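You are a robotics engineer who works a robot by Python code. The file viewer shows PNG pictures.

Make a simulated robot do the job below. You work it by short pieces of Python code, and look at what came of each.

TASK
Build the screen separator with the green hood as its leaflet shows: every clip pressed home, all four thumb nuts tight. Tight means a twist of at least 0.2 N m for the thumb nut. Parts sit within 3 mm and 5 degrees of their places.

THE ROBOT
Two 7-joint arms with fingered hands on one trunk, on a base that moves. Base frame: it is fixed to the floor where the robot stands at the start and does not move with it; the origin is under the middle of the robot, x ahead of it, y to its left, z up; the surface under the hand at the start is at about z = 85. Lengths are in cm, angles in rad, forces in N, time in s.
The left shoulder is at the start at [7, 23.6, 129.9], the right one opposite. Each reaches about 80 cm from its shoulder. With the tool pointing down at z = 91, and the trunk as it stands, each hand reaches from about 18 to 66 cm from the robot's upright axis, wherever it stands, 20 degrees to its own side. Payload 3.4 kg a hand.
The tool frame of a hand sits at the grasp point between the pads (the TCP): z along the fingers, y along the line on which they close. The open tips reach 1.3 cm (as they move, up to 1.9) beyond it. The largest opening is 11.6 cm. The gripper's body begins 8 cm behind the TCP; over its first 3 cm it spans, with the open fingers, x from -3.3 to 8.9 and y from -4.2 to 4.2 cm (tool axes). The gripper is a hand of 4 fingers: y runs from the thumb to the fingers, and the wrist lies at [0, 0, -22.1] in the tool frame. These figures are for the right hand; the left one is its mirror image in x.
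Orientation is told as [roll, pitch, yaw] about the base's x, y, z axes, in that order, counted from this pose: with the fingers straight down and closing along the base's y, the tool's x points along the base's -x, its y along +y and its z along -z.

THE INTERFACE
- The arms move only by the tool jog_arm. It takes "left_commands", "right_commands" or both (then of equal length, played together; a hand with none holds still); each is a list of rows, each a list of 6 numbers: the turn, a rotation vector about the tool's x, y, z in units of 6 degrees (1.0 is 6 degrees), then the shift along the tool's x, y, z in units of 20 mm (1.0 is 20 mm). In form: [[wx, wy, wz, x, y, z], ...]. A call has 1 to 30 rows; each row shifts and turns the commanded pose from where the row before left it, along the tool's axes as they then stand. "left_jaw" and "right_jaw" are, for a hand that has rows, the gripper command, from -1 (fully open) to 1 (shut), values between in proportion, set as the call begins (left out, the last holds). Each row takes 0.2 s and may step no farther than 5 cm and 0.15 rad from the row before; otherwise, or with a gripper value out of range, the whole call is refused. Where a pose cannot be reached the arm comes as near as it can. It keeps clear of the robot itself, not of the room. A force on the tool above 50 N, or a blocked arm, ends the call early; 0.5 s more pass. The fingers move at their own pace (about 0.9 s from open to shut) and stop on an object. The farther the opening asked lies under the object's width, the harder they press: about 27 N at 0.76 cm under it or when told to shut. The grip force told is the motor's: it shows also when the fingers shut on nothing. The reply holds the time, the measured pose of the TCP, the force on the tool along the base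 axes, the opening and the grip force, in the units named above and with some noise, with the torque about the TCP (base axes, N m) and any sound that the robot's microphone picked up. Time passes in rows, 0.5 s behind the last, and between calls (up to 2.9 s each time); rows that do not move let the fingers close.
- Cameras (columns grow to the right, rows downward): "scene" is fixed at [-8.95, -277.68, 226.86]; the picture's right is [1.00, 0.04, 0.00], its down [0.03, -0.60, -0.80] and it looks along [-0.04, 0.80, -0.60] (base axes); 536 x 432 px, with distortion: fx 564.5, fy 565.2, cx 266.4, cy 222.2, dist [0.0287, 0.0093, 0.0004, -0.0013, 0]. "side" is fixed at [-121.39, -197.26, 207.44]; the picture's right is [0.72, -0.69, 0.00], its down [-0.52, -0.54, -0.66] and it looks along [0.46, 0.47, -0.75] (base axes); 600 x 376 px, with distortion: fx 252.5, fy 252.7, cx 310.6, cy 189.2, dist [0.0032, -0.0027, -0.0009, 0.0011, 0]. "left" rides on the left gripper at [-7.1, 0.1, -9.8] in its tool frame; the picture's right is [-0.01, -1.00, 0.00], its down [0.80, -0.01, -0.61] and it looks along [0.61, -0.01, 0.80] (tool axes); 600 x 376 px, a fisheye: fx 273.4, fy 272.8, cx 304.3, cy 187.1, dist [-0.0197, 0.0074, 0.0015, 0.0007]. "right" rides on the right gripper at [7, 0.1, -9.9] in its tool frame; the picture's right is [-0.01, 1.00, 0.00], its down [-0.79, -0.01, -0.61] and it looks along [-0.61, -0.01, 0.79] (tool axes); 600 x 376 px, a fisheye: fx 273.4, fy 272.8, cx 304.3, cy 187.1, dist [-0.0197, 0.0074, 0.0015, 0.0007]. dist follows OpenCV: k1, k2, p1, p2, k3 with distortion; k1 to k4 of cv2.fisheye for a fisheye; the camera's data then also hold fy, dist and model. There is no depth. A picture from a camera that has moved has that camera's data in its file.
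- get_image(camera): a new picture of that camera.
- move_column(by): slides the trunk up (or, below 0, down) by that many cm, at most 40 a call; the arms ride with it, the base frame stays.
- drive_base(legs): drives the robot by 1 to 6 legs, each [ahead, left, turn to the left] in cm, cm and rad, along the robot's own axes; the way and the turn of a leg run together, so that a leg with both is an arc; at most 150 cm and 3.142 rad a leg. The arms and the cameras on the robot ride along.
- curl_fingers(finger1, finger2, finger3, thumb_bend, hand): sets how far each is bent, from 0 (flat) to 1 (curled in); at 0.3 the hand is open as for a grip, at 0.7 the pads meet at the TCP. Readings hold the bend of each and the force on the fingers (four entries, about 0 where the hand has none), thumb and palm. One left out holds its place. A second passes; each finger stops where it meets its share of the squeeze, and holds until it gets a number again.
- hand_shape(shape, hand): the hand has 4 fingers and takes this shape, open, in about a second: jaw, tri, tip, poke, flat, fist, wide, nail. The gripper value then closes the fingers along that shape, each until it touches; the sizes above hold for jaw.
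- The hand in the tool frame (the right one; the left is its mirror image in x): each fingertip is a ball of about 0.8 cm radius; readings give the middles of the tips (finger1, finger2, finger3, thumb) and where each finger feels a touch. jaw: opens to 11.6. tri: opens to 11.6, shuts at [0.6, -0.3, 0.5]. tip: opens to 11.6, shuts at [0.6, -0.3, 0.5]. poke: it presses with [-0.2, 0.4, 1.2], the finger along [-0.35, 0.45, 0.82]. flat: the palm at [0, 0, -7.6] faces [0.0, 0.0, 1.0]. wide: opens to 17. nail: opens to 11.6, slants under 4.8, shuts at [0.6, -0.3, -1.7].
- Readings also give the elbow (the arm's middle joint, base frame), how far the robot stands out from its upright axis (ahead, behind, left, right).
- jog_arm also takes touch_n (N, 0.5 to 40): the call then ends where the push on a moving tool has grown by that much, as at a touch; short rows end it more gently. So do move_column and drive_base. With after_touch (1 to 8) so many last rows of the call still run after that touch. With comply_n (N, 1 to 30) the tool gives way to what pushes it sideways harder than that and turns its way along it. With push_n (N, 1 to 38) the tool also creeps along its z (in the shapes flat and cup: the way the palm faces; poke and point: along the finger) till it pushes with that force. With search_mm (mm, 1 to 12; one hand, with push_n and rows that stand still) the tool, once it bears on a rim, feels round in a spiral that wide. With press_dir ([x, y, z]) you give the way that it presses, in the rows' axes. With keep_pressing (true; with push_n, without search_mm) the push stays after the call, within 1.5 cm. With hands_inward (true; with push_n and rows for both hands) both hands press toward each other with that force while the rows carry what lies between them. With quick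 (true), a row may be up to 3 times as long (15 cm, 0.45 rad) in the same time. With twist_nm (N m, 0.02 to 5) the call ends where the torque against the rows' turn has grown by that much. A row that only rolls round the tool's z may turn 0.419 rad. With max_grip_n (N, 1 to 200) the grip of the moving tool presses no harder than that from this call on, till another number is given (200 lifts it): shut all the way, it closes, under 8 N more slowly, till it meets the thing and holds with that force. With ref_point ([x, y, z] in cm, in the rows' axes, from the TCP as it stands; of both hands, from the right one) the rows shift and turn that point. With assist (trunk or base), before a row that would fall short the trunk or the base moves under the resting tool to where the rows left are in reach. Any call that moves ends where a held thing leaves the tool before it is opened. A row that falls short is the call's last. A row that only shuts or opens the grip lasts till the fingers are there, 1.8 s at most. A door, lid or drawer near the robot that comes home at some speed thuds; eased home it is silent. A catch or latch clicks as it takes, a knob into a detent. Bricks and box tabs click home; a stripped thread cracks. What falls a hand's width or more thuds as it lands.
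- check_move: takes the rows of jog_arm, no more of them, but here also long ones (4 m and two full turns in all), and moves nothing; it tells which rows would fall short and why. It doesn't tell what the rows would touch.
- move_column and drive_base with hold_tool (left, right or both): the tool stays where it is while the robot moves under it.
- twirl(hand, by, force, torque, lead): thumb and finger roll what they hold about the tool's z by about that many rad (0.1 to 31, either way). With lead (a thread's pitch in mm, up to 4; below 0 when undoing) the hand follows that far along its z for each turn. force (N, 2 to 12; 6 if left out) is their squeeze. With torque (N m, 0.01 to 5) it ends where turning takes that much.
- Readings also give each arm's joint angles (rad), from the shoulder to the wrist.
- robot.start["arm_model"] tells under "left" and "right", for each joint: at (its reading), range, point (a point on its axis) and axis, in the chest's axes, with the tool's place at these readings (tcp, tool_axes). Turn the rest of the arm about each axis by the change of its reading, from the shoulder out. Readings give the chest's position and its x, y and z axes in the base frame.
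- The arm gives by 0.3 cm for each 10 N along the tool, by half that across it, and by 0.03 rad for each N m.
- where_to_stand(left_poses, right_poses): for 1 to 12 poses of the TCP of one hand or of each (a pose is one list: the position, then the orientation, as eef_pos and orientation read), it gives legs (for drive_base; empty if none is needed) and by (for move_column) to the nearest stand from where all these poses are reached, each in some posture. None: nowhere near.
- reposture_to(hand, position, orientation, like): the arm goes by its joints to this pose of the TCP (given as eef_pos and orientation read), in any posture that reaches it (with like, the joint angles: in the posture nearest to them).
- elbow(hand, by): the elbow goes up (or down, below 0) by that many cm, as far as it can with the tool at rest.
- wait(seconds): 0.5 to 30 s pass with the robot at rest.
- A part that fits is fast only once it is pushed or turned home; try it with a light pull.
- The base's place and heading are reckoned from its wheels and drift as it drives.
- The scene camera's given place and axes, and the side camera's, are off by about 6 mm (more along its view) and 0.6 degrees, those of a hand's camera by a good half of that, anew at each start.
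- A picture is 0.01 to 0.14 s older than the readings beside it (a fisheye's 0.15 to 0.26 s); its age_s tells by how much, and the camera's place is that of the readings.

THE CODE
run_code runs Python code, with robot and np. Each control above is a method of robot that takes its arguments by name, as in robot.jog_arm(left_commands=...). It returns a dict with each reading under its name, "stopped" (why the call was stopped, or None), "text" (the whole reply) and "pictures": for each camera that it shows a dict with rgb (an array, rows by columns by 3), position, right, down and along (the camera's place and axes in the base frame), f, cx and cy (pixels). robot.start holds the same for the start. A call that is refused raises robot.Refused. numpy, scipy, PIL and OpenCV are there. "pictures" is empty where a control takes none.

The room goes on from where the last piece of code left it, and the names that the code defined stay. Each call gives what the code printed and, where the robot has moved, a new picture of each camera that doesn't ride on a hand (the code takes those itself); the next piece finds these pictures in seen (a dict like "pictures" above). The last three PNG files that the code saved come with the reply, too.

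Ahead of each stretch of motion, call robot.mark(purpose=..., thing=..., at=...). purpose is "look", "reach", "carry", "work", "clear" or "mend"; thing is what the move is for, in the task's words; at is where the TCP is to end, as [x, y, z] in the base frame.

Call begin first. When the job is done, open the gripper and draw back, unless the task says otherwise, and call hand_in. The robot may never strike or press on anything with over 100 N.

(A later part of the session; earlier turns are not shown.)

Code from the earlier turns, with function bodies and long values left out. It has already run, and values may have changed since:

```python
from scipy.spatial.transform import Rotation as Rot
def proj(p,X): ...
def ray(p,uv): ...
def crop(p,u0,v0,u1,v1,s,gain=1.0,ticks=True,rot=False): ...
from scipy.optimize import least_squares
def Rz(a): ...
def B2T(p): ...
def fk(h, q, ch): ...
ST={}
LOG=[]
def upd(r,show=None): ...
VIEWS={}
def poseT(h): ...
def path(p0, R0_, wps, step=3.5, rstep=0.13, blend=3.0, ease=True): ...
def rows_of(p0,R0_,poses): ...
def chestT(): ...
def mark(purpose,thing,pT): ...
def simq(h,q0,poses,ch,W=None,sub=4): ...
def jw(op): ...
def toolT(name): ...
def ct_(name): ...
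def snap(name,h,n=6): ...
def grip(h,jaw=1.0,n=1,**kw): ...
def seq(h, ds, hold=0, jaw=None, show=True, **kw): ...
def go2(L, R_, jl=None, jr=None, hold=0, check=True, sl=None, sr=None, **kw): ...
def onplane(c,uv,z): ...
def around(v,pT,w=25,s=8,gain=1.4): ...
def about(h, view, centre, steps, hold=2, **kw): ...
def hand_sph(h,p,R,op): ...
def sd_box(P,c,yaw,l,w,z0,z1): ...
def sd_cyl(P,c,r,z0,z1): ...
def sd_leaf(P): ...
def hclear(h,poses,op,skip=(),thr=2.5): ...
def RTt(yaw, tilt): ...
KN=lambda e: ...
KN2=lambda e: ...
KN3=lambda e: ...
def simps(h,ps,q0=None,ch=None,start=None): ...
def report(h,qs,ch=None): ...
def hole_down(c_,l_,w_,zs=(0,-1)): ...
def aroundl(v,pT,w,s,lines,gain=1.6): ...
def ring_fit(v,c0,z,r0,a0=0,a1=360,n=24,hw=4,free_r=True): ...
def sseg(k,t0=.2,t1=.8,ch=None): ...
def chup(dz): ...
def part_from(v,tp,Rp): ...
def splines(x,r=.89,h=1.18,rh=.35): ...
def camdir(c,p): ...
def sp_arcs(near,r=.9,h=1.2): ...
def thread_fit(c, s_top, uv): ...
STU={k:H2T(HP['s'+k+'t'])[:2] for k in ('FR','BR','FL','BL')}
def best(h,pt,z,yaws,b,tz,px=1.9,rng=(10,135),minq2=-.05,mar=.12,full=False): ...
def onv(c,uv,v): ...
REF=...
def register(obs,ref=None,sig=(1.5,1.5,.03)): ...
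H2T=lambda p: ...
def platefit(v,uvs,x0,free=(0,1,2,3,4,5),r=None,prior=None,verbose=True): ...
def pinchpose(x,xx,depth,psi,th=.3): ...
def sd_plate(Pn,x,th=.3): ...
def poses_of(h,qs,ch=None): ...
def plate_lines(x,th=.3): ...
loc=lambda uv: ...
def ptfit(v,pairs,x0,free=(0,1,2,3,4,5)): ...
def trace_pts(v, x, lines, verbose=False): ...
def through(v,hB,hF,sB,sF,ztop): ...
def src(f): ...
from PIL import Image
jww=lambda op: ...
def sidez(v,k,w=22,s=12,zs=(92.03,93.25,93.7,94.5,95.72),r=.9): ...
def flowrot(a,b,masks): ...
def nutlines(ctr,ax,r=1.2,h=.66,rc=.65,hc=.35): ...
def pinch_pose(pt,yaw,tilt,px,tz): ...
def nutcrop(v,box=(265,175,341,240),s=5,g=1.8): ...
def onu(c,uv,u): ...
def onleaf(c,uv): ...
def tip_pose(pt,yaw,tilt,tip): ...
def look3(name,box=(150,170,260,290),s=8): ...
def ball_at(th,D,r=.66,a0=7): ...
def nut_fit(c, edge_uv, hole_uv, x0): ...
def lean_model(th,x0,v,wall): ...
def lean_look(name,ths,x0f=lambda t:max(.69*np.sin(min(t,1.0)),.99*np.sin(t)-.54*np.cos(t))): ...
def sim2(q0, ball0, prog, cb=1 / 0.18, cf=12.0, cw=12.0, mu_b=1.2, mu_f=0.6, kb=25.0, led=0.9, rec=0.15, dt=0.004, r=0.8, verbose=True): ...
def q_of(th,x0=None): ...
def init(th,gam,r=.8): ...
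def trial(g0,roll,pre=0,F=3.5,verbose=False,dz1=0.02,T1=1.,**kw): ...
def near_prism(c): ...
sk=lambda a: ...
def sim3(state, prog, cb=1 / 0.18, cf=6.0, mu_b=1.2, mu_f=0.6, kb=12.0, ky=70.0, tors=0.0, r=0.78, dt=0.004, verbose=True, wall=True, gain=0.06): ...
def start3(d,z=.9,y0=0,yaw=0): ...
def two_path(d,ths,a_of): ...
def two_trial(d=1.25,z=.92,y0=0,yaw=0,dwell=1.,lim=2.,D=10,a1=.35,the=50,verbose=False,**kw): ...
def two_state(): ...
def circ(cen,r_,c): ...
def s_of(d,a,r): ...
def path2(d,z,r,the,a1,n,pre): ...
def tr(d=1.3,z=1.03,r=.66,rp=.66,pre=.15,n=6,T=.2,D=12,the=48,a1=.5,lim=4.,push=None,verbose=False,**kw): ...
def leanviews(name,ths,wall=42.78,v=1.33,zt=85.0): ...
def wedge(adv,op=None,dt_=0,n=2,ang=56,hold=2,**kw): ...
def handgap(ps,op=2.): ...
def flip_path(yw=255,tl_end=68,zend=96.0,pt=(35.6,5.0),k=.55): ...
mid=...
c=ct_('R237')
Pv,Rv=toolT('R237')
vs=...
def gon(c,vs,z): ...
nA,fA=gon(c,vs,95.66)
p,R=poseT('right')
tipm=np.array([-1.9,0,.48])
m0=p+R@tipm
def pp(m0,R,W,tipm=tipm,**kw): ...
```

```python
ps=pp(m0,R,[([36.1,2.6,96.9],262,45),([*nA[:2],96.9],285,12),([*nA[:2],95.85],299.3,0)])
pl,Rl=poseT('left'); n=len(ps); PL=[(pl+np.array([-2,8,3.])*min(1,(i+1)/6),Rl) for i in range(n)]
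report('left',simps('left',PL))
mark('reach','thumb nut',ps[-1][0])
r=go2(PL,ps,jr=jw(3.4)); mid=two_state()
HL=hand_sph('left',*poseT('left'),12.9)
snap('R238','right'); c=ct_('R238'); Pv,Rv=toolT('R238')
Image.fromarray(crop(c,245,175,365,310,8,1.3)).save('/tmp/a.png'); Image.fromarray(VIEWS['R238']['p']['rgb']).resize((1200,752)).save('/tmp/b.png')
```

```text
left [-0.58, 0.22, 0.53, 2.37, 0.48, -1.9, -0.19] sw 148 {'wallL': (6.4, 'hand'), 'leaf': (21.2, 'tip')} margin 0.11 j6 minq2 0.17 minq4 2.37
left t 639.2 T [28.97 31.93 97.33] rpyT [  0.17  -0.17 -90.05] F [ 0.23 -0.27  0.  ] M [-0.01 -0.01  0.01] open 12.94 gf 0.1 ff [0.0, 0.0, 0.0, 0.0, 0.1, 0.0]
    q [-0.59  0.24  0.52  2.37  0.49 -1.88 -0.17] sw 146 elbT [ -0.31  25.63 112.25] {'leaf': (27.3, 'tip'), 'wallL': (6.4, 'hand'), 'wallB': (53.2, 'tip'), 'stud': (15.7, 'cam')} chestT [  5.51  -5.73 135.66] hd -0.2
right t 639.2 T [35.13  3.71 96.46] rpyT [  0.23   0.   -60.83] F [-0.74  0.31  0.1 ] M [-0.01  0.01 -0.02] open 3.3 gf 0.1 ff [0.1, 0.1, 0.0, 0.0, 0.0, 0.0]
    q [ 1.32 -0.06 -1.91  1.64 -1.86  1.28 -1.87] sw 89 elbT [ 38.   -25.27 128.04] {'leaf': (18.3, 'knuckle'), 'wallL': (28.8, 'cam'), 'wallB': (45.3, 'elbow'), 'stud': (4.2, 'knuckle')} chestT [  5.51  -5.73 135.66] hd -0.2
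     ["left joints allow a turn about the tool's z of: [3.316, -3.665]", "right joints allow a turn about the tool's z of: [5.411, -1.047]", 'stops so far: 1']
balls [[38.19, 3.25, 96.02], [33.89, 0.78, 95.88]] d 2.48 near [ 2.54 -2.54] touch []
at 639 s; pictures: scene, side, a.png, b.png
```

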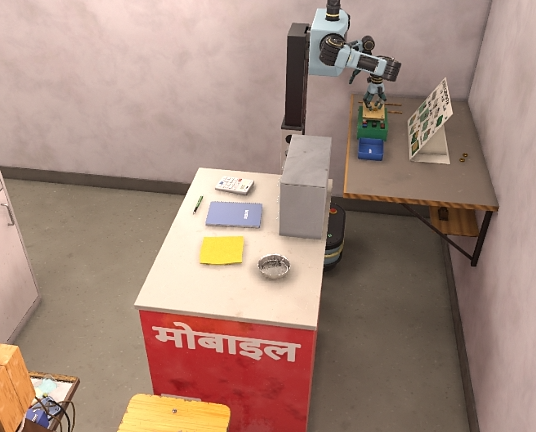

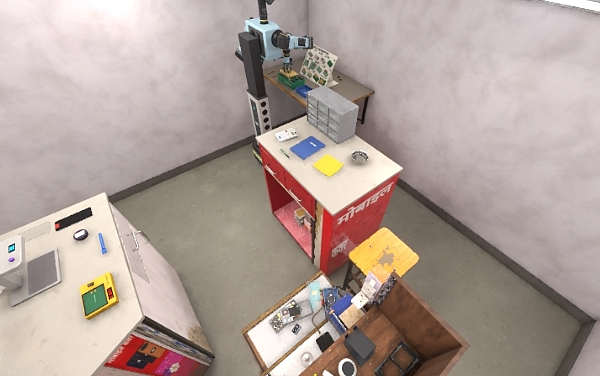

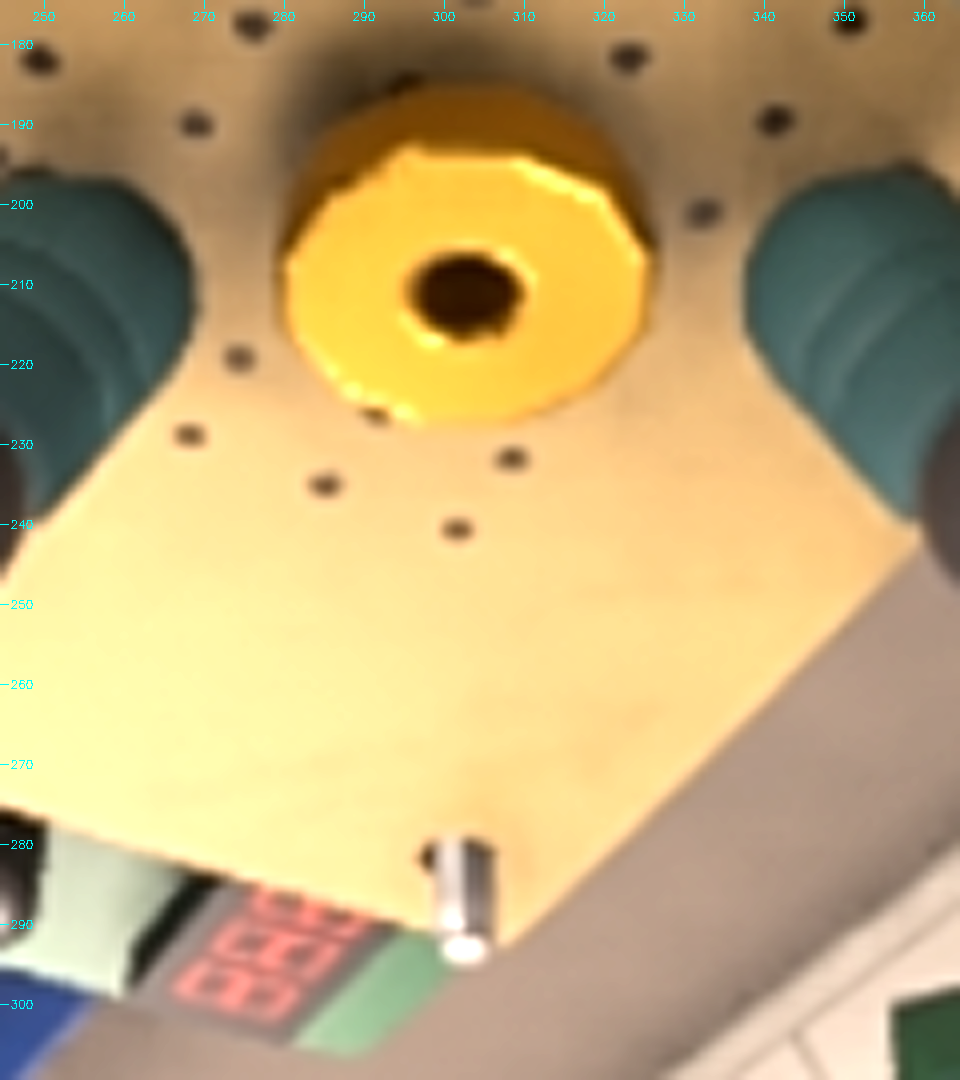

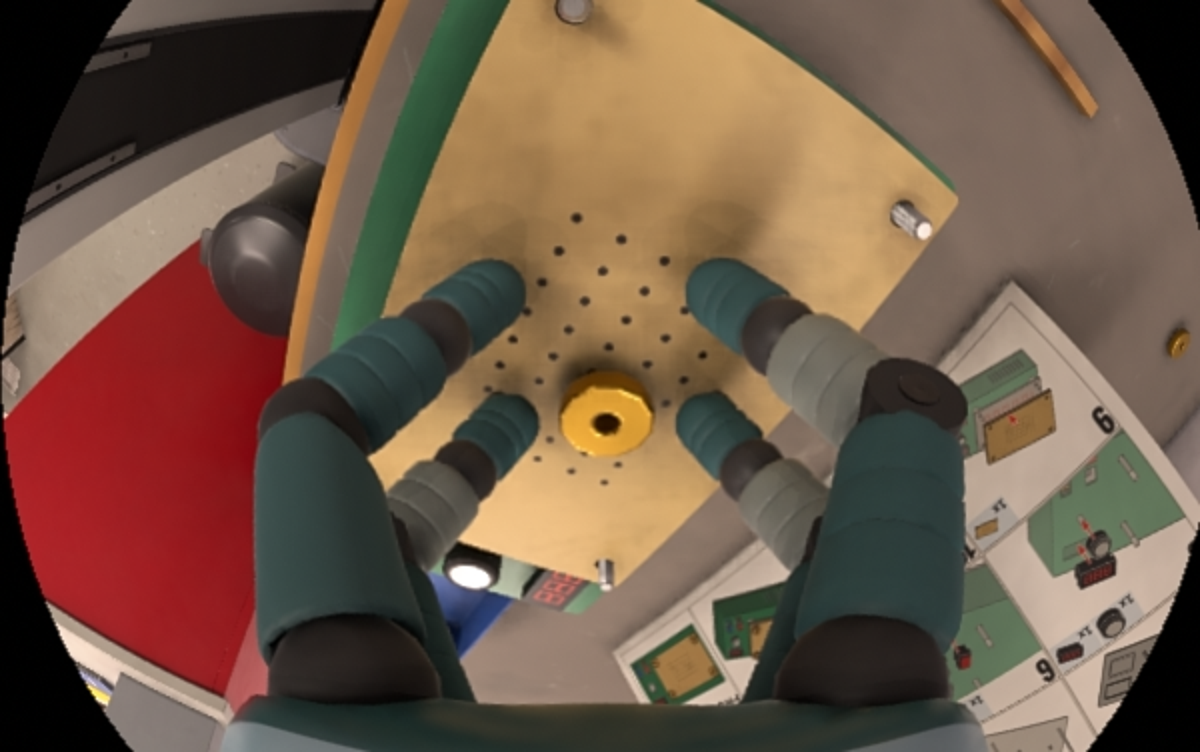

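```python
Image.fromarray(np.hstack([crop(c,268,0,308,30,10,1.2),crop(c,435,95,475,125,10,1.2),crop(c,283,272,323,302,10,1.)])).save('/tmp/a.png')
def studfit(v,obs,z0=95.85,verbose=True):
    cc=ct_(v); cen=np.mean(list(STU.values()),0)
    def pos(x,k): return np.r_[cen+x[:2]+Rz(x[3])[:2,:2]@(STU[k]-cen),x[2]]
    so=least_squares(lambda x:np.concatenate([proj(cc,pos(x,k))-uv for k,uv in obs.items()]+[[(x[2]-z0)*.5,x[3]*10]]),[0,0,z0,0])
    if verbose: print('shift',so.x[:3].round(3),'turn %.2f'%np.degrees(so.x[3]),'res',so.fun.round(2))
    return {k:pos(so.x,k) for k in STU}
SP=studfit('R238',{'FL':(287.4,4.6),'BL':(461.3,114.6),'BR':(302.7,293.2)}); print(SP)
nA2=onplane(c,(302.8,211.2),SP['BR'][2]-.21); print(nA2,'tool',Pv, 'nut in tool',Rv.T@(nA2-Pv),'stud in tool',Rv.T@(SP['BR']-Pv))
print('width', np.linalg.norm(onplane(c,(279.8,209),nA2[2])-onplane(c,(326,209.5),nA2[2])))
```

```text
shift [ 0.12 -0.18 95.76] turn 0.67 res [-0.66 -0.59  0.38  1.42  0.63 -1.55 -0.04  0.12]
{'FR': array([31.18, -5.23, 95.76]), 'BR': array([39.98, -5.09, 95.76]), 'FL': array([30.96, 10.13, 95.76]), 'BL': array([39.73, 10.26, 95.76])}
[36.2   1.75 95.55] tool [35.12  3.72 96.53] nut in tool [-2.26 -0.02  0.98] stud in tool [-10.07  -0.05   0.77]
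width 2.3969437547542145
at 639 s; pictures: a.png
```

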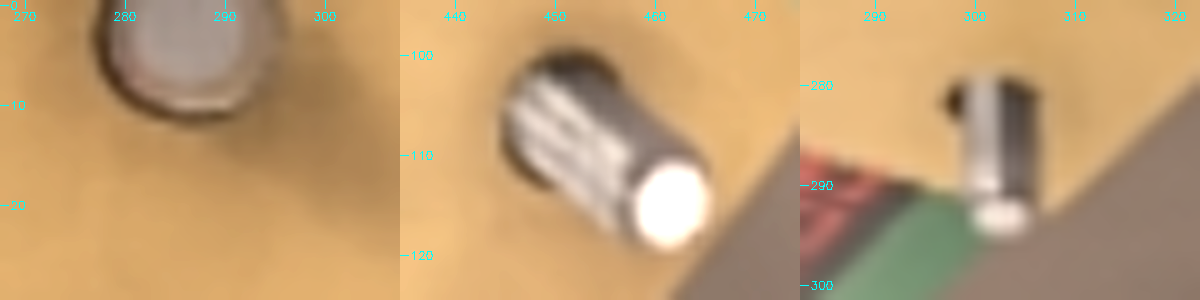

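```python
c7=ct_('R237'); Image.fromarray(np.hstack([crop(c7,190,115,225,145,12,1.2),crop(c7,318,97,353,127,12,1.2)])).save('/tmp/a.png')
def studfit(v,obs,z0=95.8,verbose=True,st=.6):
    cc=ct_(v); cen=np.r_[np.mean(list(STU.values()),0),0]
    def pos(x,q): return cen+x[:3]+Rot.from_rotvec(x[3:]).as_matrix()@(np.r_[q[:2]-cen[:2],q[2] if len(q)>2 else 0])
    so=least_squares(lambda x:np.concatenate([(proj(cc,pos(x,STU[k]))-uv)/.3 for k,uv in obs.items()]+[[(x[2]-z0)/.3],x[3:]/np.radians([st,st,1.])]),[0,0,z0,0,0,0])
    if verbose: print('shift',so.x[:3].round(3),'turn',np.degrees(so.x[3:]).round(2),'res',so.fun.round(2))
    Rm=Rot.from_rotvec(so.x[3:]).as_matrix(); o=cen+so.x[:3]
    def loc(uv,h):
        d=ray(cc,uv); n=Rm[:,2]; P=cc['position']+d*((o+n*h-cc['position'])@n)/(d@n); return P,(Rm.T@(P-o)+cen)[:2]
    return {k:pos(so.x,STU[k]) for k in STU},loc
SP,loc=studfit('R238',{'FL':(286.8,3.3),'BL':(461.6,114.8),'BR':(302.7,293.1)})
for h in (-.1,-.21,-.3):
    P,l=loc((302.8,211.2),h); print(h,P.round(2),l.round(2),'in tool',(Rv.T@(P-Pv)).round(2),'to stud',(Rv.T@(SP['BR']-P)).round(2),'w %.2f'%np.linalg.norm(loc((279.8,209),h)[0]-loc((326,209.5),h)[0]))
```

```text
shift [ 0.09 -0.15 95.8 ] turn [-0.66 -0.2   0.59] res [-0.08 -0.94 -0.8   1.09  0.96 -0.19  0.01 -1.1  -0.33  0.59]
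-0.1 [36.13  1.87 95.71] [36.03  2.02] in tool [-2.11 -0.02  0.82] to stud [-7.92 -0.06 -0.19] w 2.36
-0.21 [36.18  1.79 95.6 ] [36.08  1.94] in tool [-2.21 -0.02  0.93] to stud [-7.82 -0.05 -0.3 ] w 2.39
-0.3 [36.22  1.72 95.51] [36.12  1.86] in tool [-2.29 -0.02  1.02] to stud [-7.74 -0.05 -0.39] w 2.41
at 639 s; pictures: a.png
```

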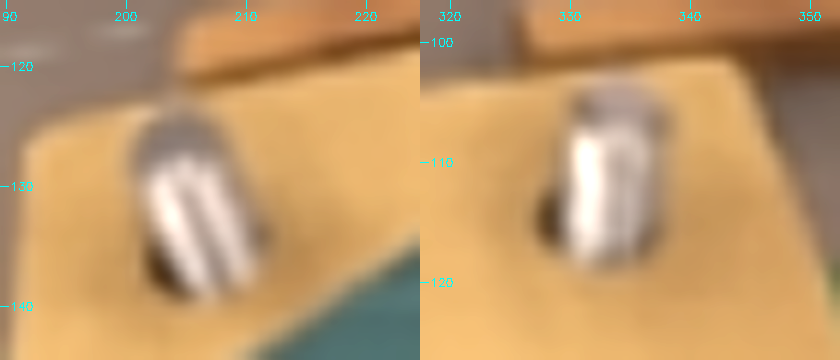

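```python
SP7,loc7=studfit('R237',{'FL':(204.3,126.1),'BL':(334,104.9)},st=.4)
for h in (-.1,-.21): 
    P,l=loc7((303.1,233.3),h); print(h,P.round(2),l.round(2),'dist to BR %.2f'%np.linalg.norm(l-STU['BR']),'w %.2f'%np.linalg.norm(loc7((279,231),h)[0]-loc7((327,235),h)[0]))
print(SP7)
# stud height over the plate from R238
for k,uv in (('BL',(449.5,105.5)),('BR',(301.5,281))):
    for h in (-1.1,-1.2,-1.3): print(k,h,loc(uv,h)[1].round(2))
```

```text
shift [ 0.07 -0.   95.69] turn [-0.02 -0.07  0.45] res [-0.05 -0.08  0.04  0.07 -0.35 -0.06 -0.18  0.45]
-0.1 [36.08  2.02 95.6 ] [36.01  2.02] dist to BR 7.93 w 2.40
-0.21 [36.09  2.06 95.49] [36.02  2.06] dist to BR 7.96 w 2.42
{'FR': array([31.1 , -5.04, 95.69]), 'BR': array([39.9 , -4.93, 95.7 ]), 'FL': array([30.94, 10.32, 95.69]), 'BL': array([39.71, 10.42, 95.7 ])}
BL -1.1 [39.61 10.39]
BL -1.2 [39.68 10.39]
BL -1.3 [39.75 10.39]
BR -1.1 [39.7  -5.04]
BR -1.2 [39.77 -5.17]
BR -1.3 [39.84 -5.31]
at 639 s; pictures: none, as the robot has not moved
```

```python
p,R=poseT('right'); sh=R@np.array([-.25,-.02,0])
mark('reach','thumb nut',p+sh+[0,0,-.4])
r=seq('right',[sh+[0,0,-.1],(0,0,-.1),(0,0,-.08),(0,0,-.08),(0,0,-.08),(0,0,-.08),(0,0,-.08),(0,0,-.08)],touch_n=3.); mid=two_state(); print(ST['right_fingertips'])
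snap('R239','right'); c=ct_('R239'); Pv,Rv=toolT('R239')
Image.fromarray(crop(c,245,165,365,300,8,1.)).save('/tmp/a.png')
```

```text
right t 640.9 T [35.15  3.55 96.18] rpyT [  0.06   0.06 -60.88] F [-0.75  0.41  1.2 ] M [-0.    0.09 -0.02] open 3.35 gf 0.1 ff [0.1, 0.0, 0.3, 0.1, 1.4, 0.0]
    q [ 1.32 -0.06 -1.91  1.64 -1.86  1.27 -1.87] sw 89 elbT [ 38.41 -25.22 128.05] {'leaf': (18.1, 'knuckle'), 'wallL': (28.9, 'cam'), 'wallB': (45.3, 'elbow'), 'stud': (4.1, 'knuckle')} chestT [  5.49  -5.71 135.66] hd -0.2
    STOPPED: stopped in row 6 (right hand): the force on the tool changed by as much as was asked; the commanded pose now lies on the row's line, as far along as the tool got
     ['right_touch: [-, -, [-1.82, -2.77, 1.39], [1.9, -2.58, 1.38]]', "right joints allow a turn about the tool's z of: [5.411, -1.047]", 'stops so far: 1', "stopped in row 6 (right hand): the force on the tool changed by as much as was asked; the commanded pose now lies on the row's line, as far along as the tool got"]
balls [[38.21, 3.09, 95.73], [33.9, 0.62, 95.61]] d 2.48 near [ 2.54 -2.54] touch [(2, [-0.29, -0.01, -0.82]), (3, [-0.03, -0.02, -0.92])]
[[1.85, 2.54, 0.53], [-1.89, 2.45, 0.45], [-1.95, -2.51, 0.57], [1.9, -2.54, 0.46]]
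at 641 s; pictures: scene, side, a.png
```

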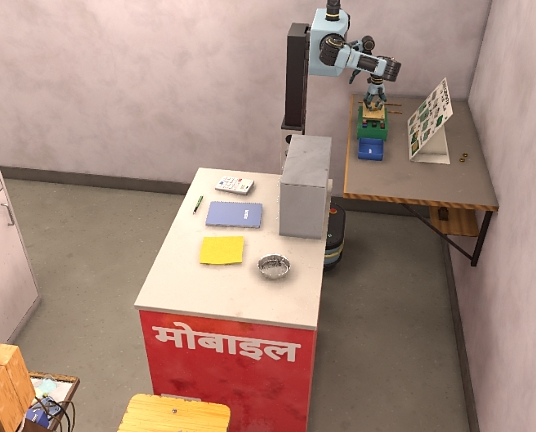

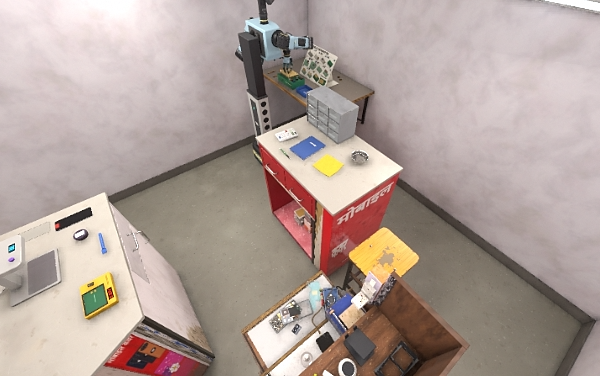

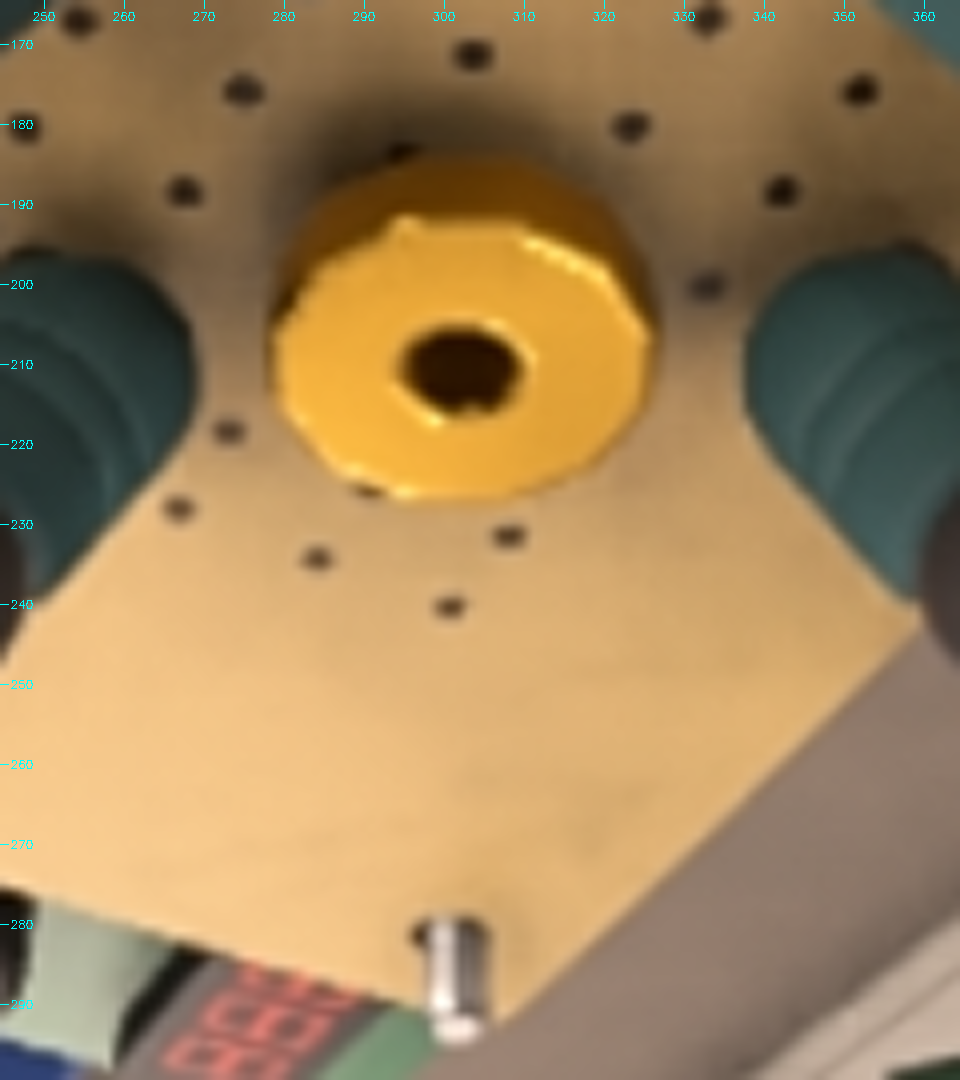

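```python
tl_=lambda P:(Rv.T@(P-Pv))
zt=95.72
nt=tl_(onplane(c,(302.3,210.7),zt)); ymid=tl_(onplane(c,(303.2,211),zt))[1]; stt=tl_(onplane(c,(301.7,293),zt+.13)); print(nt.round(2),ymid.round(2),stt.round(2), 'w %.2f'%np.linalg.norm(onplane(c,(278.4,208),zt)-onplane(c,(326.2,208.5),zt)))
p,R=poseT('right'); D=R@np.array([-7.9,stt[1]-ymid,0]); D[2]=0
ds=[(0,0,0),(0,0,.6),D*.08+[0,0,.9],D*.3+[0,0,.4],D*.35,D*.22+[0,0,-.1],D*.05+[0,0,-.3]]
mark('carry','thumb nut',p+D+[0,0,1.5])
r=seq('right',ds,jaw=1.0,max_grip_n=20); mid=two_state(); print(ST['right_fingertips'])
snap('R240','right'); c=ct_('R240'); Pv,Rv=toolT('R240')
Image.fromarray(crop(c,260,150,350,240,10,1.1)).save('/tmp/a.png')
```

```text
[-1.77 -0.04  0.48] 0.0 [-9.55 -0.16  0.35] w 2.36
right t 642.9 T [38.99 -3.43 97.54] rpyT [  0.23  -0.06 -60.71] F [-0.29 -0.94  0.4 ] M [ 0.   -0.01  0.  ] open 0.0 gf 20.3 ff [0.0, 0.0, 0.0, 0.0, 0.1, 0.1]
    q [ 1.4   0.2  -1.91  1.8  -1.84  1.25 -1.97] sw 86 elbT [ 38.91 -32.22 129.89] {'leaf': (15.7, 'knuckle'), 'wallL': (36.0, 'cam'), 'wallB': (44.6, 'elbow'), 'stud': (1.7, 'tip')} chestT [  5.53  -5.76 135.66] hd -0.2
     ["right joints allow a turn about the tool's z of: [5.585, -1.047]", 'stops so far: 1']
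balls [[40.54, -4.74, 97.22], [39.62, -5.2, 97.25]] d 0.51 near [ 0.58 -0.5 ] touch []
[[1.86, 0.58, 0.42], [-1.9, 0.71, 0.32], [-1.85, -0.31, 0.29], [1.93, -0.5, 0.45]]
at 643 s; pictures: scene, side, a.png
```

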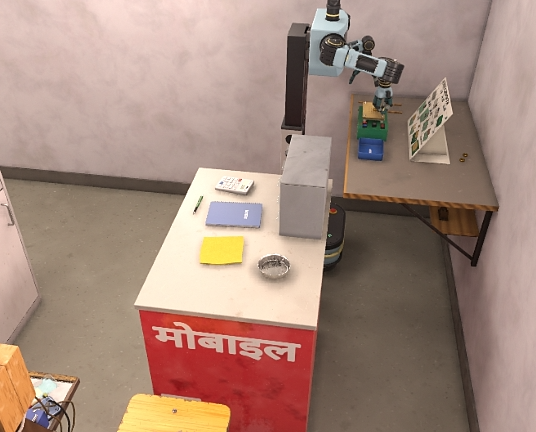

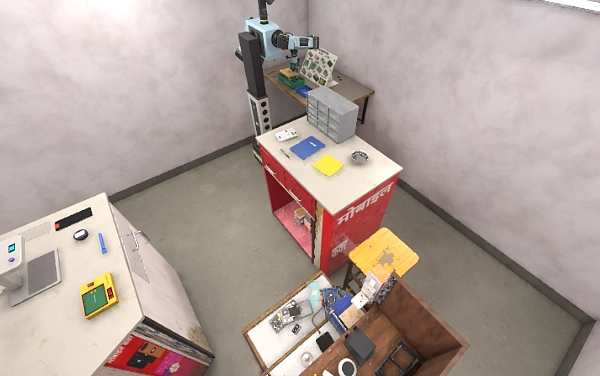

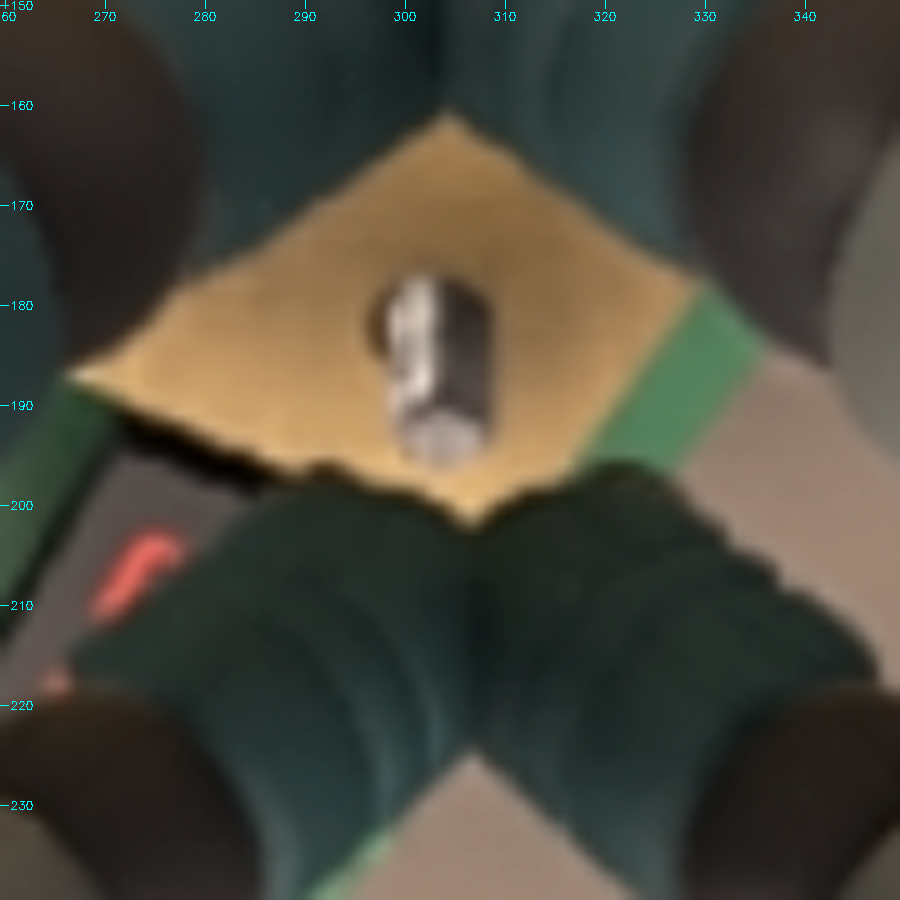

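```python
print(LOG[-1]['text'][-700:])
Image.fromarray(VIEWS['R240']['p']['rgb']).resize((1200,752)).save('/tmp/b.png')
snap('L241','left'); Image.fromarray(VIEWS['L241']['p']['rgb']).resize((1200,752)).save('/tmp/c.png')
```

```text
, 0.0]
right_opening: 0.0
right_gripper_force: 20.3
right_shape: jaw
right_bend: [0.71, 0.71, 0.72, 0.7]
right_finger forces: [0.0, 0.0, 0.0, 0.0, 0.1, 0.1]
right_fingertips: [[1.86, 0.58, 0.42], [-1.9, 0.71, 0.32], [-1.85, -0.31, 0.29], [1.93, -0.5, 0.45]]
right_joint angles: [1.396, 0.197, -1.911, 1.805, -1.841, 1.251, -1.974]
right_elbow: [34.61, -35.73, 129.89]
right joints allow a turn about the tool's z of: [5.585, -1.047]
trunk travel left (down, up): [-86.4, 7.6]
robot x, y, heading: [4.73, -5.47, -0.122]
stands out: [40.9, 26.3, 42.3, 32.1]
chest position: [4.61, -5.48, 135.66]
chest axes: [[0.9924, -0.1233, -0.0015], [0.1233, 0.9924, -0.0011], [0.0016, 0.0009, 1.0]]
stops so far: 1
at 643 s; pictures: b.png, c.png
```

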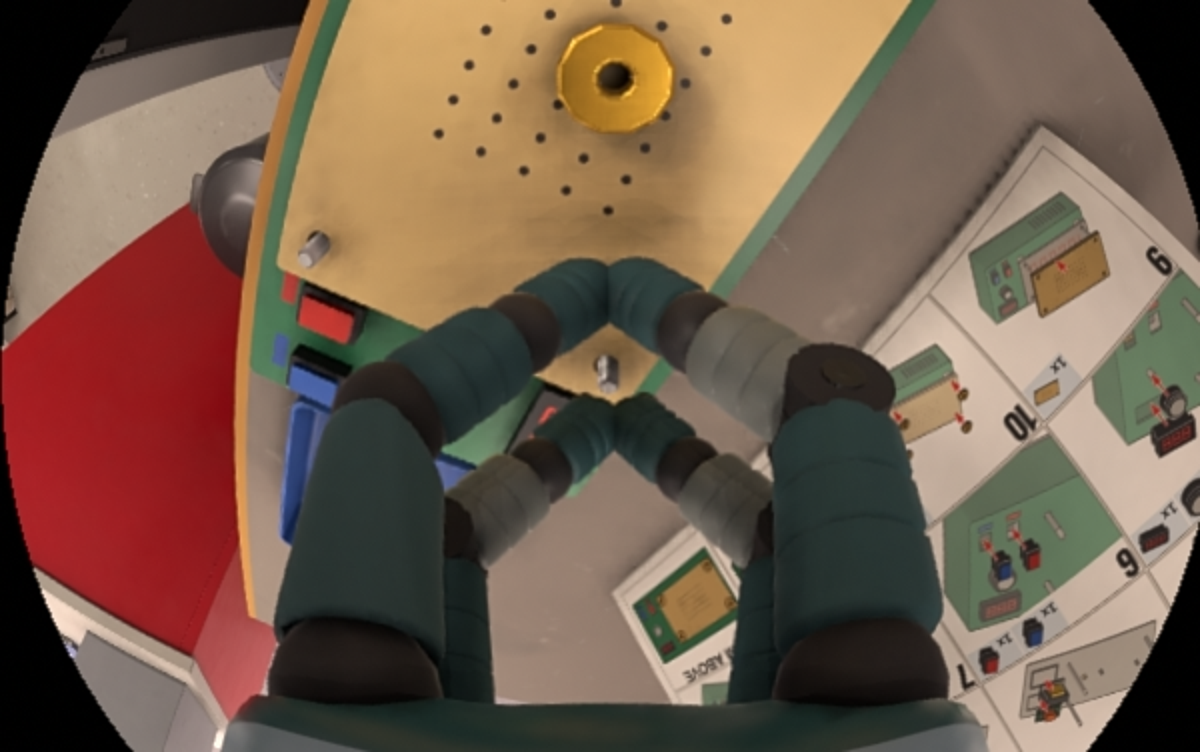

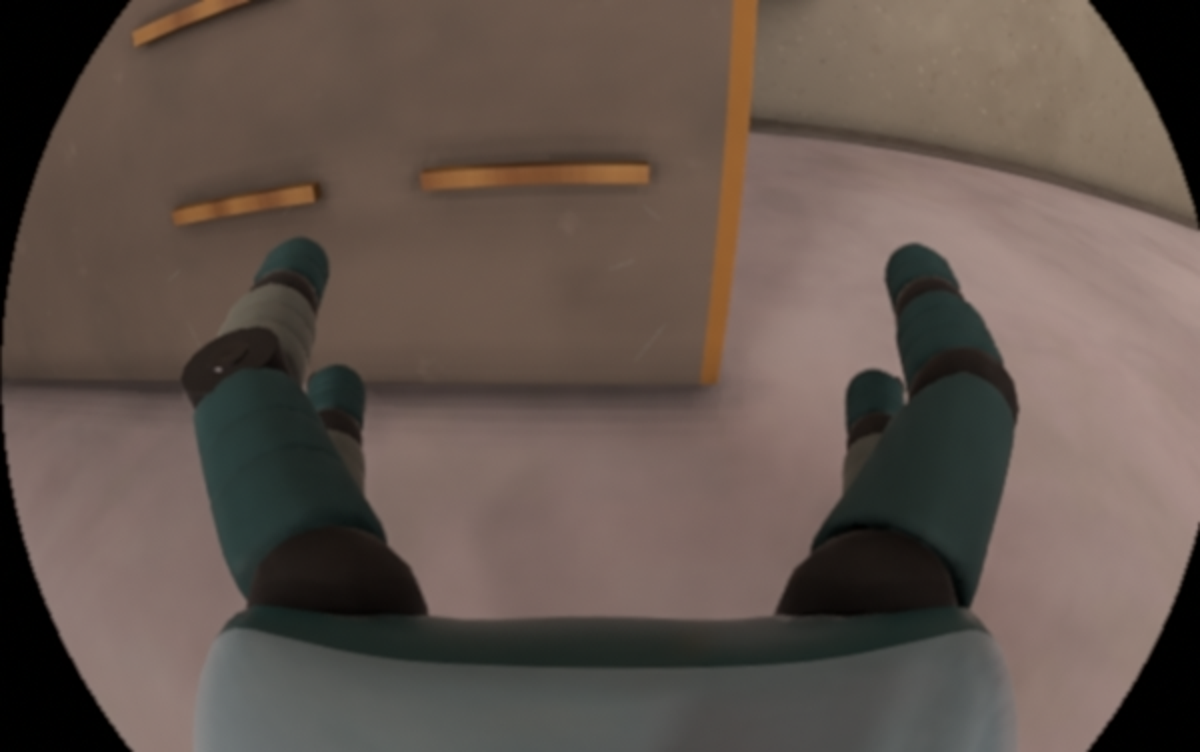

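```python
Image.fromarray(crop(c,270,3,346,75,12,1.1)).save('/tmp/a.png')
print(tl_(onplane(c,(303.7,193.6),95.85)).round(2),onplane(c,(303.7,193.6),95.85),onplane(c,(307.5,38.5),95.72))
```

```text
[-1.74  0.03  1.81] [39.82 -4.98 95.85] [36.14  2.01 95.72]
at 643 s; pictures: a.png
```

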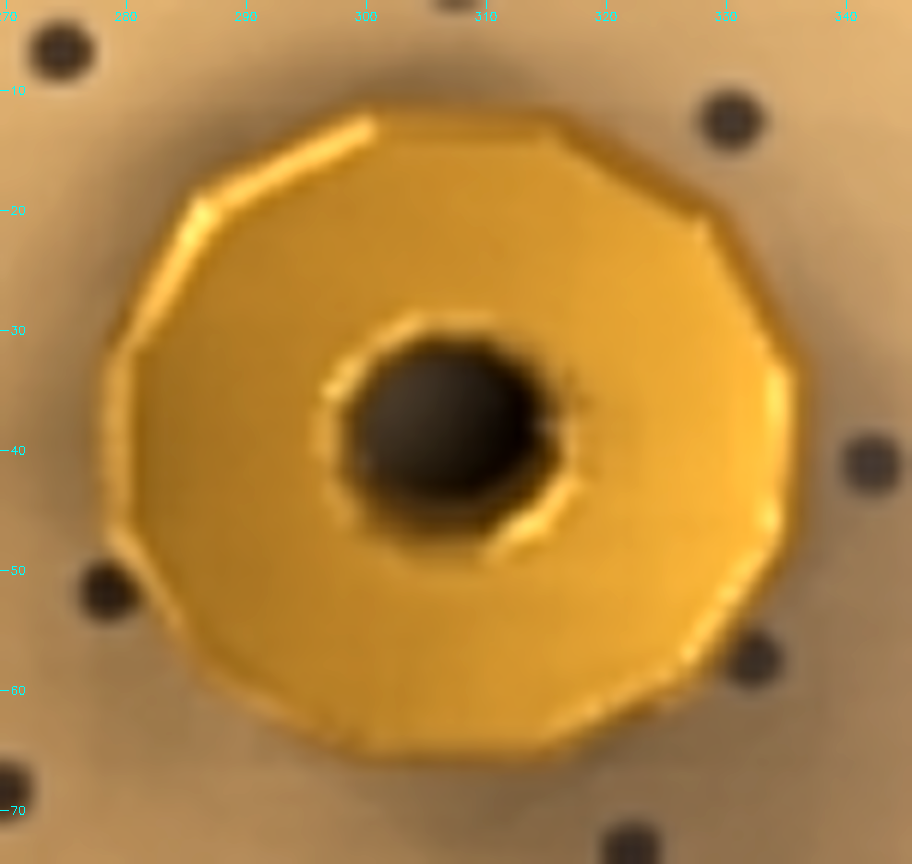

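```python
p,R=poseT('right'); nt=onplane(c,(307.4,38.7),95.72); d_=nt-(Pv+Rv@[-1.8,0,0]); d_[2]=0; print(d_)
mark('mend','thumb nut',p+d_+[0,0,-1.4])
r=seq('right',[d_*.2,d_*.4,d_*.3+[0,0,-.1],d_*.1+[0,0,-.5],(0,0,-.55)],jaw=jw(2.85)); mid=two_state()
snap('R242','right'); a1=crop(VIEWS['R242']['p'],255,175,350,240,6,1.)
r=seq('right',[(0,0,-.3),(0,0,-.25),(0,0,-.1)],hold=2); mid=two_state(); print(ST['right_fingertips'])
snap('R243','right'); c=ct_('R243'); Pv,Rv=toolT('R243')
Image.fromarray(np.hstack([a1,crop(c,255,175,350,240,6,1.)])).save('/tmp/a.png')
```

```text
[-3.68  7.04  0.  ]
right t 644.3 T [35.26  3.49 96.62] rpyT [  0.17  -0.06 -60.88] F [-0.52 -0.67  0.3 ] M [ 0.01 -0.01 -0.01] open 2.77 gf 0.0 ff [0.1, 0.0, 0.0, 0.0, 0.0, 0.1]
    q [ 1.33 -0.06 -1.9   1.64 -1.85  1.28 -1.87] sw 89 elbT [ 38.15 -25.24 128.33] {'leaf': (18.2, 'knuckle'), 'wallL': (28.8, 'cam'), 'wallB': (45.2, 'elbow'), 'stud': (4.2, 'tip')} chestT [  5.52  -5.74 135.66] hd -0.2
     ["right joints allow a turn about the tool's z of: [5.411, -1.047]", 'stops so far: 1']
balls [[38.08, 2.94, 96.14], [34.28, 0.77, 96.14]] d 2.19 near [ 2.15 -2.25] touch []
right t 645.7 T [35.25  3.57 96.2 ] rpyT [  0.11   0.   -60.71] F [-0.12  0.19  7.6 ] M [0.04 0.08 0.  ] open 2.89 gf 0.1 ff [2.0, 0.8, 0.7, 0.0, 2.9, 0.0]
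    q [ 1.32 -0.06 -1.91  1.63 -1.86  1.27 -1.88] sw 89 elbT [ 38.28 -25.45 127.79] {'leaf': (18.0, 'knuckle'), 'wallL': (29.0, 'cam'), 'wallB': (45.4, 'elbow'), 'stud': (4.0, 'knuckle')} chestT [  5.47  -5.82 135.67] hd -0.2
     ['left_mean force: [-0.05, 0.0, -0.22]', 'right_mean force: [-0.21, -0.27, 6.83]', 'right_touch: [[1.8, 2.45, 1.41], [-1.9, 2.42, 1.42], [-1.9, -2.44, 1.31], [1.8, -2.47, 1.4]]', "right joints allow a turn about the tool's z of: [5.411, -1.047]", 'stops so far: 1']
balls [[38.12, 2.98, 95.78], [34.22, 0.86, 95.76]] d 2.22 near [ 2.15 -2.25] touch [(0, [0.32, 0.04, -0.88]), (1, [0.17, 0.12, -1.0]), (2, [-0.17, -0.14, -0.87]), (3, [-0.17, -0.14, -0.91])]
[[1.92, 2.15, 0.53], [-1.92, 2.22, 0.42], [-1.86, -2.22, 0.44], [1.84, -2.25, 0.49]]
at 646 s; pictures: scene, side, a.png
```

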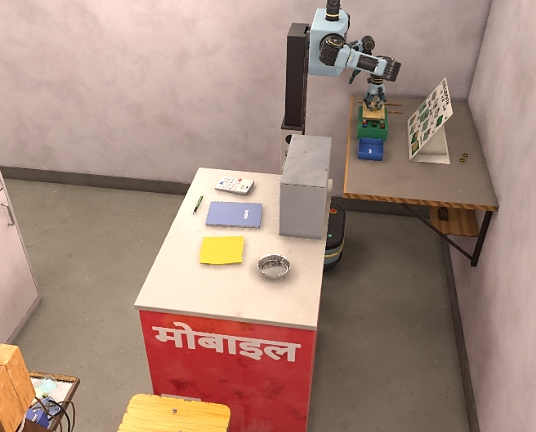

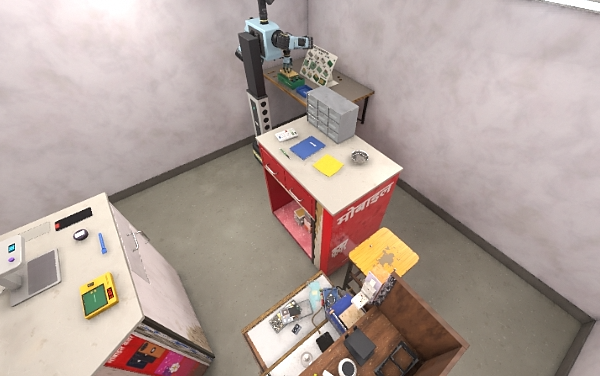

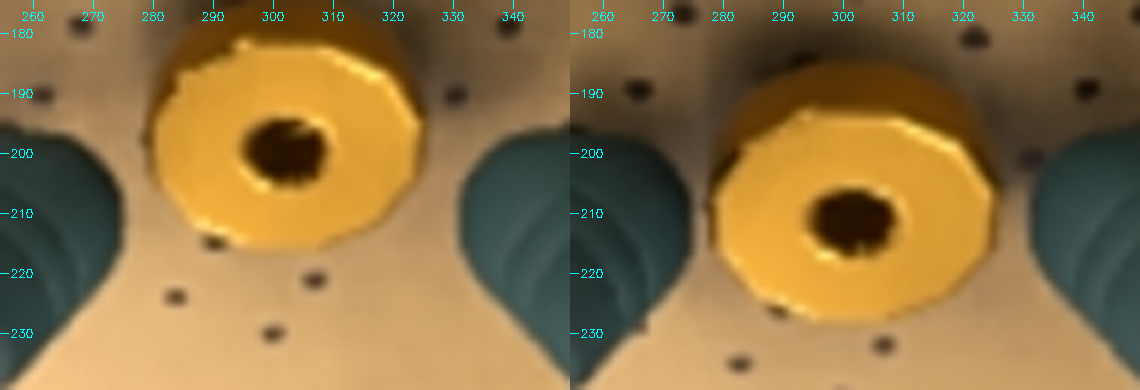

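```python
r=upd(robot.jog_arm(right_commands=[[0]*6],right_jaw=1.0,max_grip_n=12,push_n=3),'right'); mid=two_state(); print(ST['right_fingertips'])
snap('R244','right'); c=ct_('R244'); Pv,Rv=toolT('R244')
Image.fromarray(np.hstack([crop(VIEWS['R243']['p'],255,175,350,240,6,1.),crop(c,255,175,350,240,6,1.)])).save('/tmp/a.png')
```

```text
right t 646.5 T [35.22  3.67 96.22] rpyT [  0.17  -0.11 -60.71] F [0.17 0.22 5.1 ] M [-0.04 -0.06 -0.01] open 1.78 gf 0.0 ff [0.1, 3.2, 3.1, 0.1, 0.1, 0.0]
    q [ 1.32 -0.06 -1.91  1.64 -1.86  1.27 -1.87] sw 89 elbT [ 38.06 -25.24 128.26] {'leaf': (18.1, 'knuckle'), 'wallL': (29.0, 'cam'), 'wallB': (45.4, 'elbow'), 'stud': (4.0, 'knuckle')} chestT [  5.49  -5.78 135.66] hd -0.2
     ['right_touch: [-, [-1.79, 1.86, 1.2], [-1.79, -1.91, 1.22], -]', "right joints allow a turn about the tool's z of: [5.411, -1.047]", 'stops so far: 1']
balls [[37.68, 2.9, 95.72], [34.47, 1.07, 95.73]] d 1.84 near [ 1.5 -1.6] touch [(1, [0.05, 0.12, -0.69]), (2, [-0.03, 0.11, -0.73])]
[[1.92, 1.5, 0.53], [-1.87, 1.76, 0.51], [-1.9, -1.93, 0.49], [1.91, -1.6, 0.4]]
at 647 s; pictures: scene, side, a.png
```

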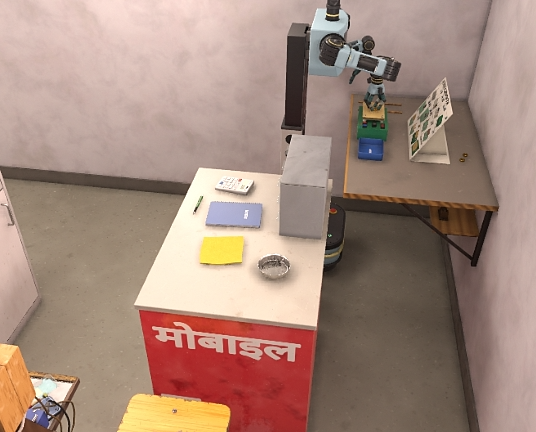

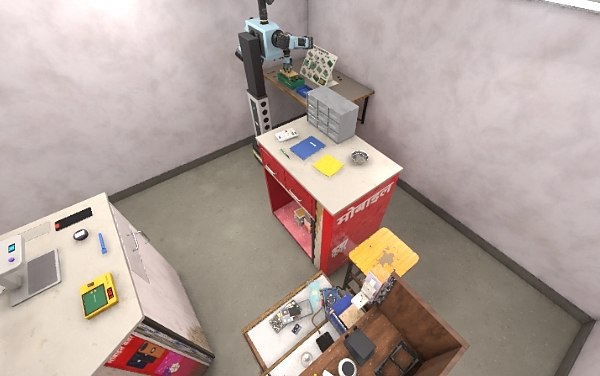

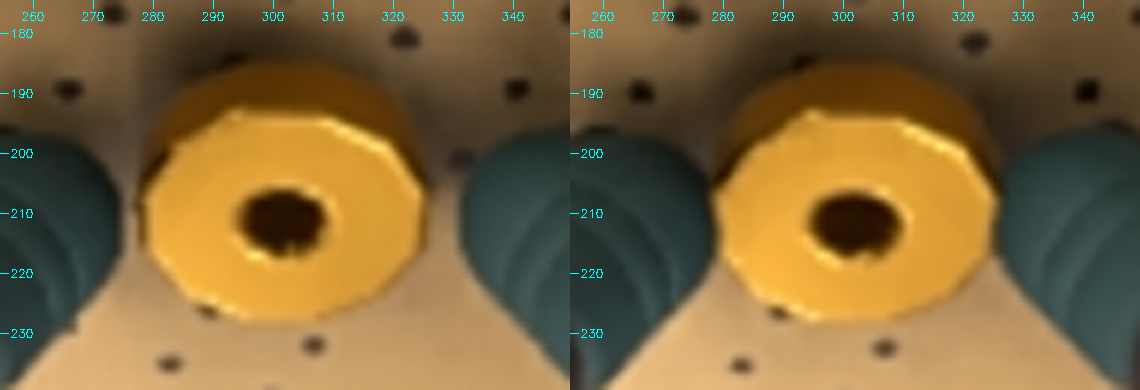

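```python
r=upd(robot.jog_arm(right_commands=[[0]*6]*2,push_n=3),'right'); mid=two_state(); print(ST['right_fingertips'])
snap('R245','right'); c=ct_('R245'); Pv,Rv=toolT('R245')
Image.fromarray(np.hstack([crop(VIEWS['R244']['p'],255,175,350,240,6,1.),crop(c,255,175,350,240,6,1.)])).save('/tmp/a.png')
```

```text
right t 647.5 T [35.27  3.68 96.19] rpyT [  0.23   0.06 -60.88] F [1.55 0.49 2.8 ] M [-0.03 -0.04  0.01] open 0.61 gf 12.1 ff [0.1, 5.2, 4.0, 0.0, 0.0, 0.1]
    q [ 1.32 -0.06 -1.91  1.64 -1.86  1.27 -1.87] sw 89 elbT [ 38.3  -25.14 128.15] {'leaf': (18.0, 'knuckle'), 'wallL': (29.0, 'cam'), 'wallB': (45.3, 'elbow'), 'stud': (4.0, 'knuckle')} chestT [  5.52  -5.78 135.66] hd -0.2
     ['left_mean force: [0.06, -0.46, 0.12]', 'right_mean force: [0.85, 0.28, 4.65]', 'right_touch: [-, [-1.88, 1.4, 0.81], [-1.82, -1.31, 0.53], -]', "right joints allow a turn about the tool's z of: [5.411, -1.047]", 'stops so far: 1']
balls [[37.66, 2.92, 95.77], [34.71, 1.17, 95.8]] d 1.71 near [ 0.65 -0.64] touch [(1, [-0.25, -0.19, -0.38]), (2, [0.31, 0.29, -0.15])]
[[1.88, 0.65, 0.41], [-1.83, 1.71, 0.43], [-1.92, -1.72, 0.38], [1.86, -0.64, 0.44]]
at 648 s; pictures: scene, side, a.png
```

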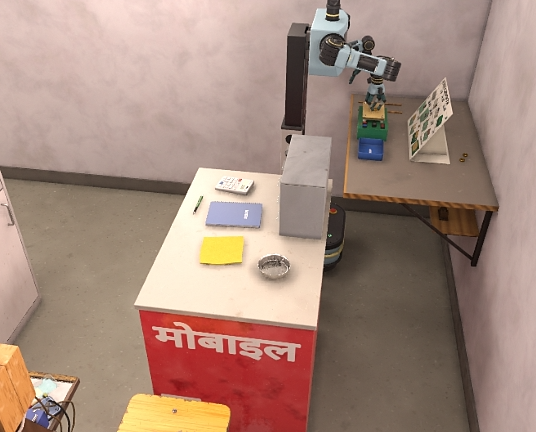

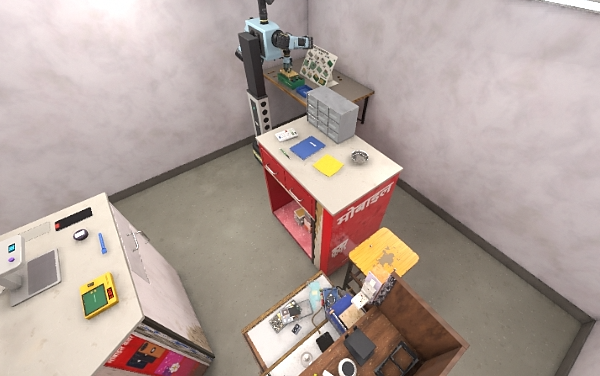

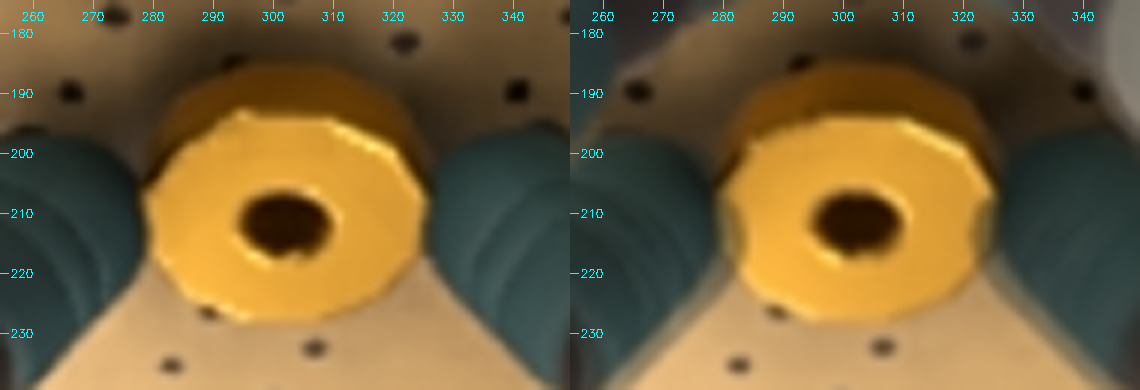

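```python
nt=tl_(onplane(c,(302.2,211.7),95.72)); print(nt)
p,R=poseT('right'); sh=R@np.array([nt[0]+1.8,0,0]); print(sh)
r=seq('right',[(0,0,.95),(0,0,0.),sh+[0,0,-.15]],jaw=-1.); mid=two_state()
snap('R246','right'); c=ct_('R246'); Pv,Rv=toolT('R246')
Image.fromarray(VIEWS['R246']['p']['rgb']).resize((1200,752)).save('/tmp/b.png')
```

```text
[-1.82 -0.05  0.46]
[ 0.01 -0.02 -0.  ]
right t 651.1 T [35.26  3.55 96.99] rpyT [  0.17  -0.11 -60.77] F [0.37 1.15 0.  ] M [-0.04 -0.02  0.02] open 11.53 gf 0.0 ff [0.1, 0.0, 0.1, 0.1, 0.0, 0.0]
    q [ 1.33 -0.06 -1.9   1.65 -1.85  1.28 -1.87] sw 89 elbT [ 38.39 -25.5  128.4 ] {'leaf': (18.4, 'knuckle'), 'wallL': (28.9, 'cam'), 'wallB': (45.2, 'elbow'), 'stud': (4.4, 'tip')} chestT [  5.51  -5.8  135.66] hd -0.2
     ["right joints allow a turn about the tool's z of: [5.411, -1.047]", 'stops so far: 1']
balls [[41.93, 5.16, 96.43], [30.47, -1.26, 96.5]] d 6.57 near [ 6.64 -6.61] touch []
at 651 s; pictures: scene, side, b.png
```

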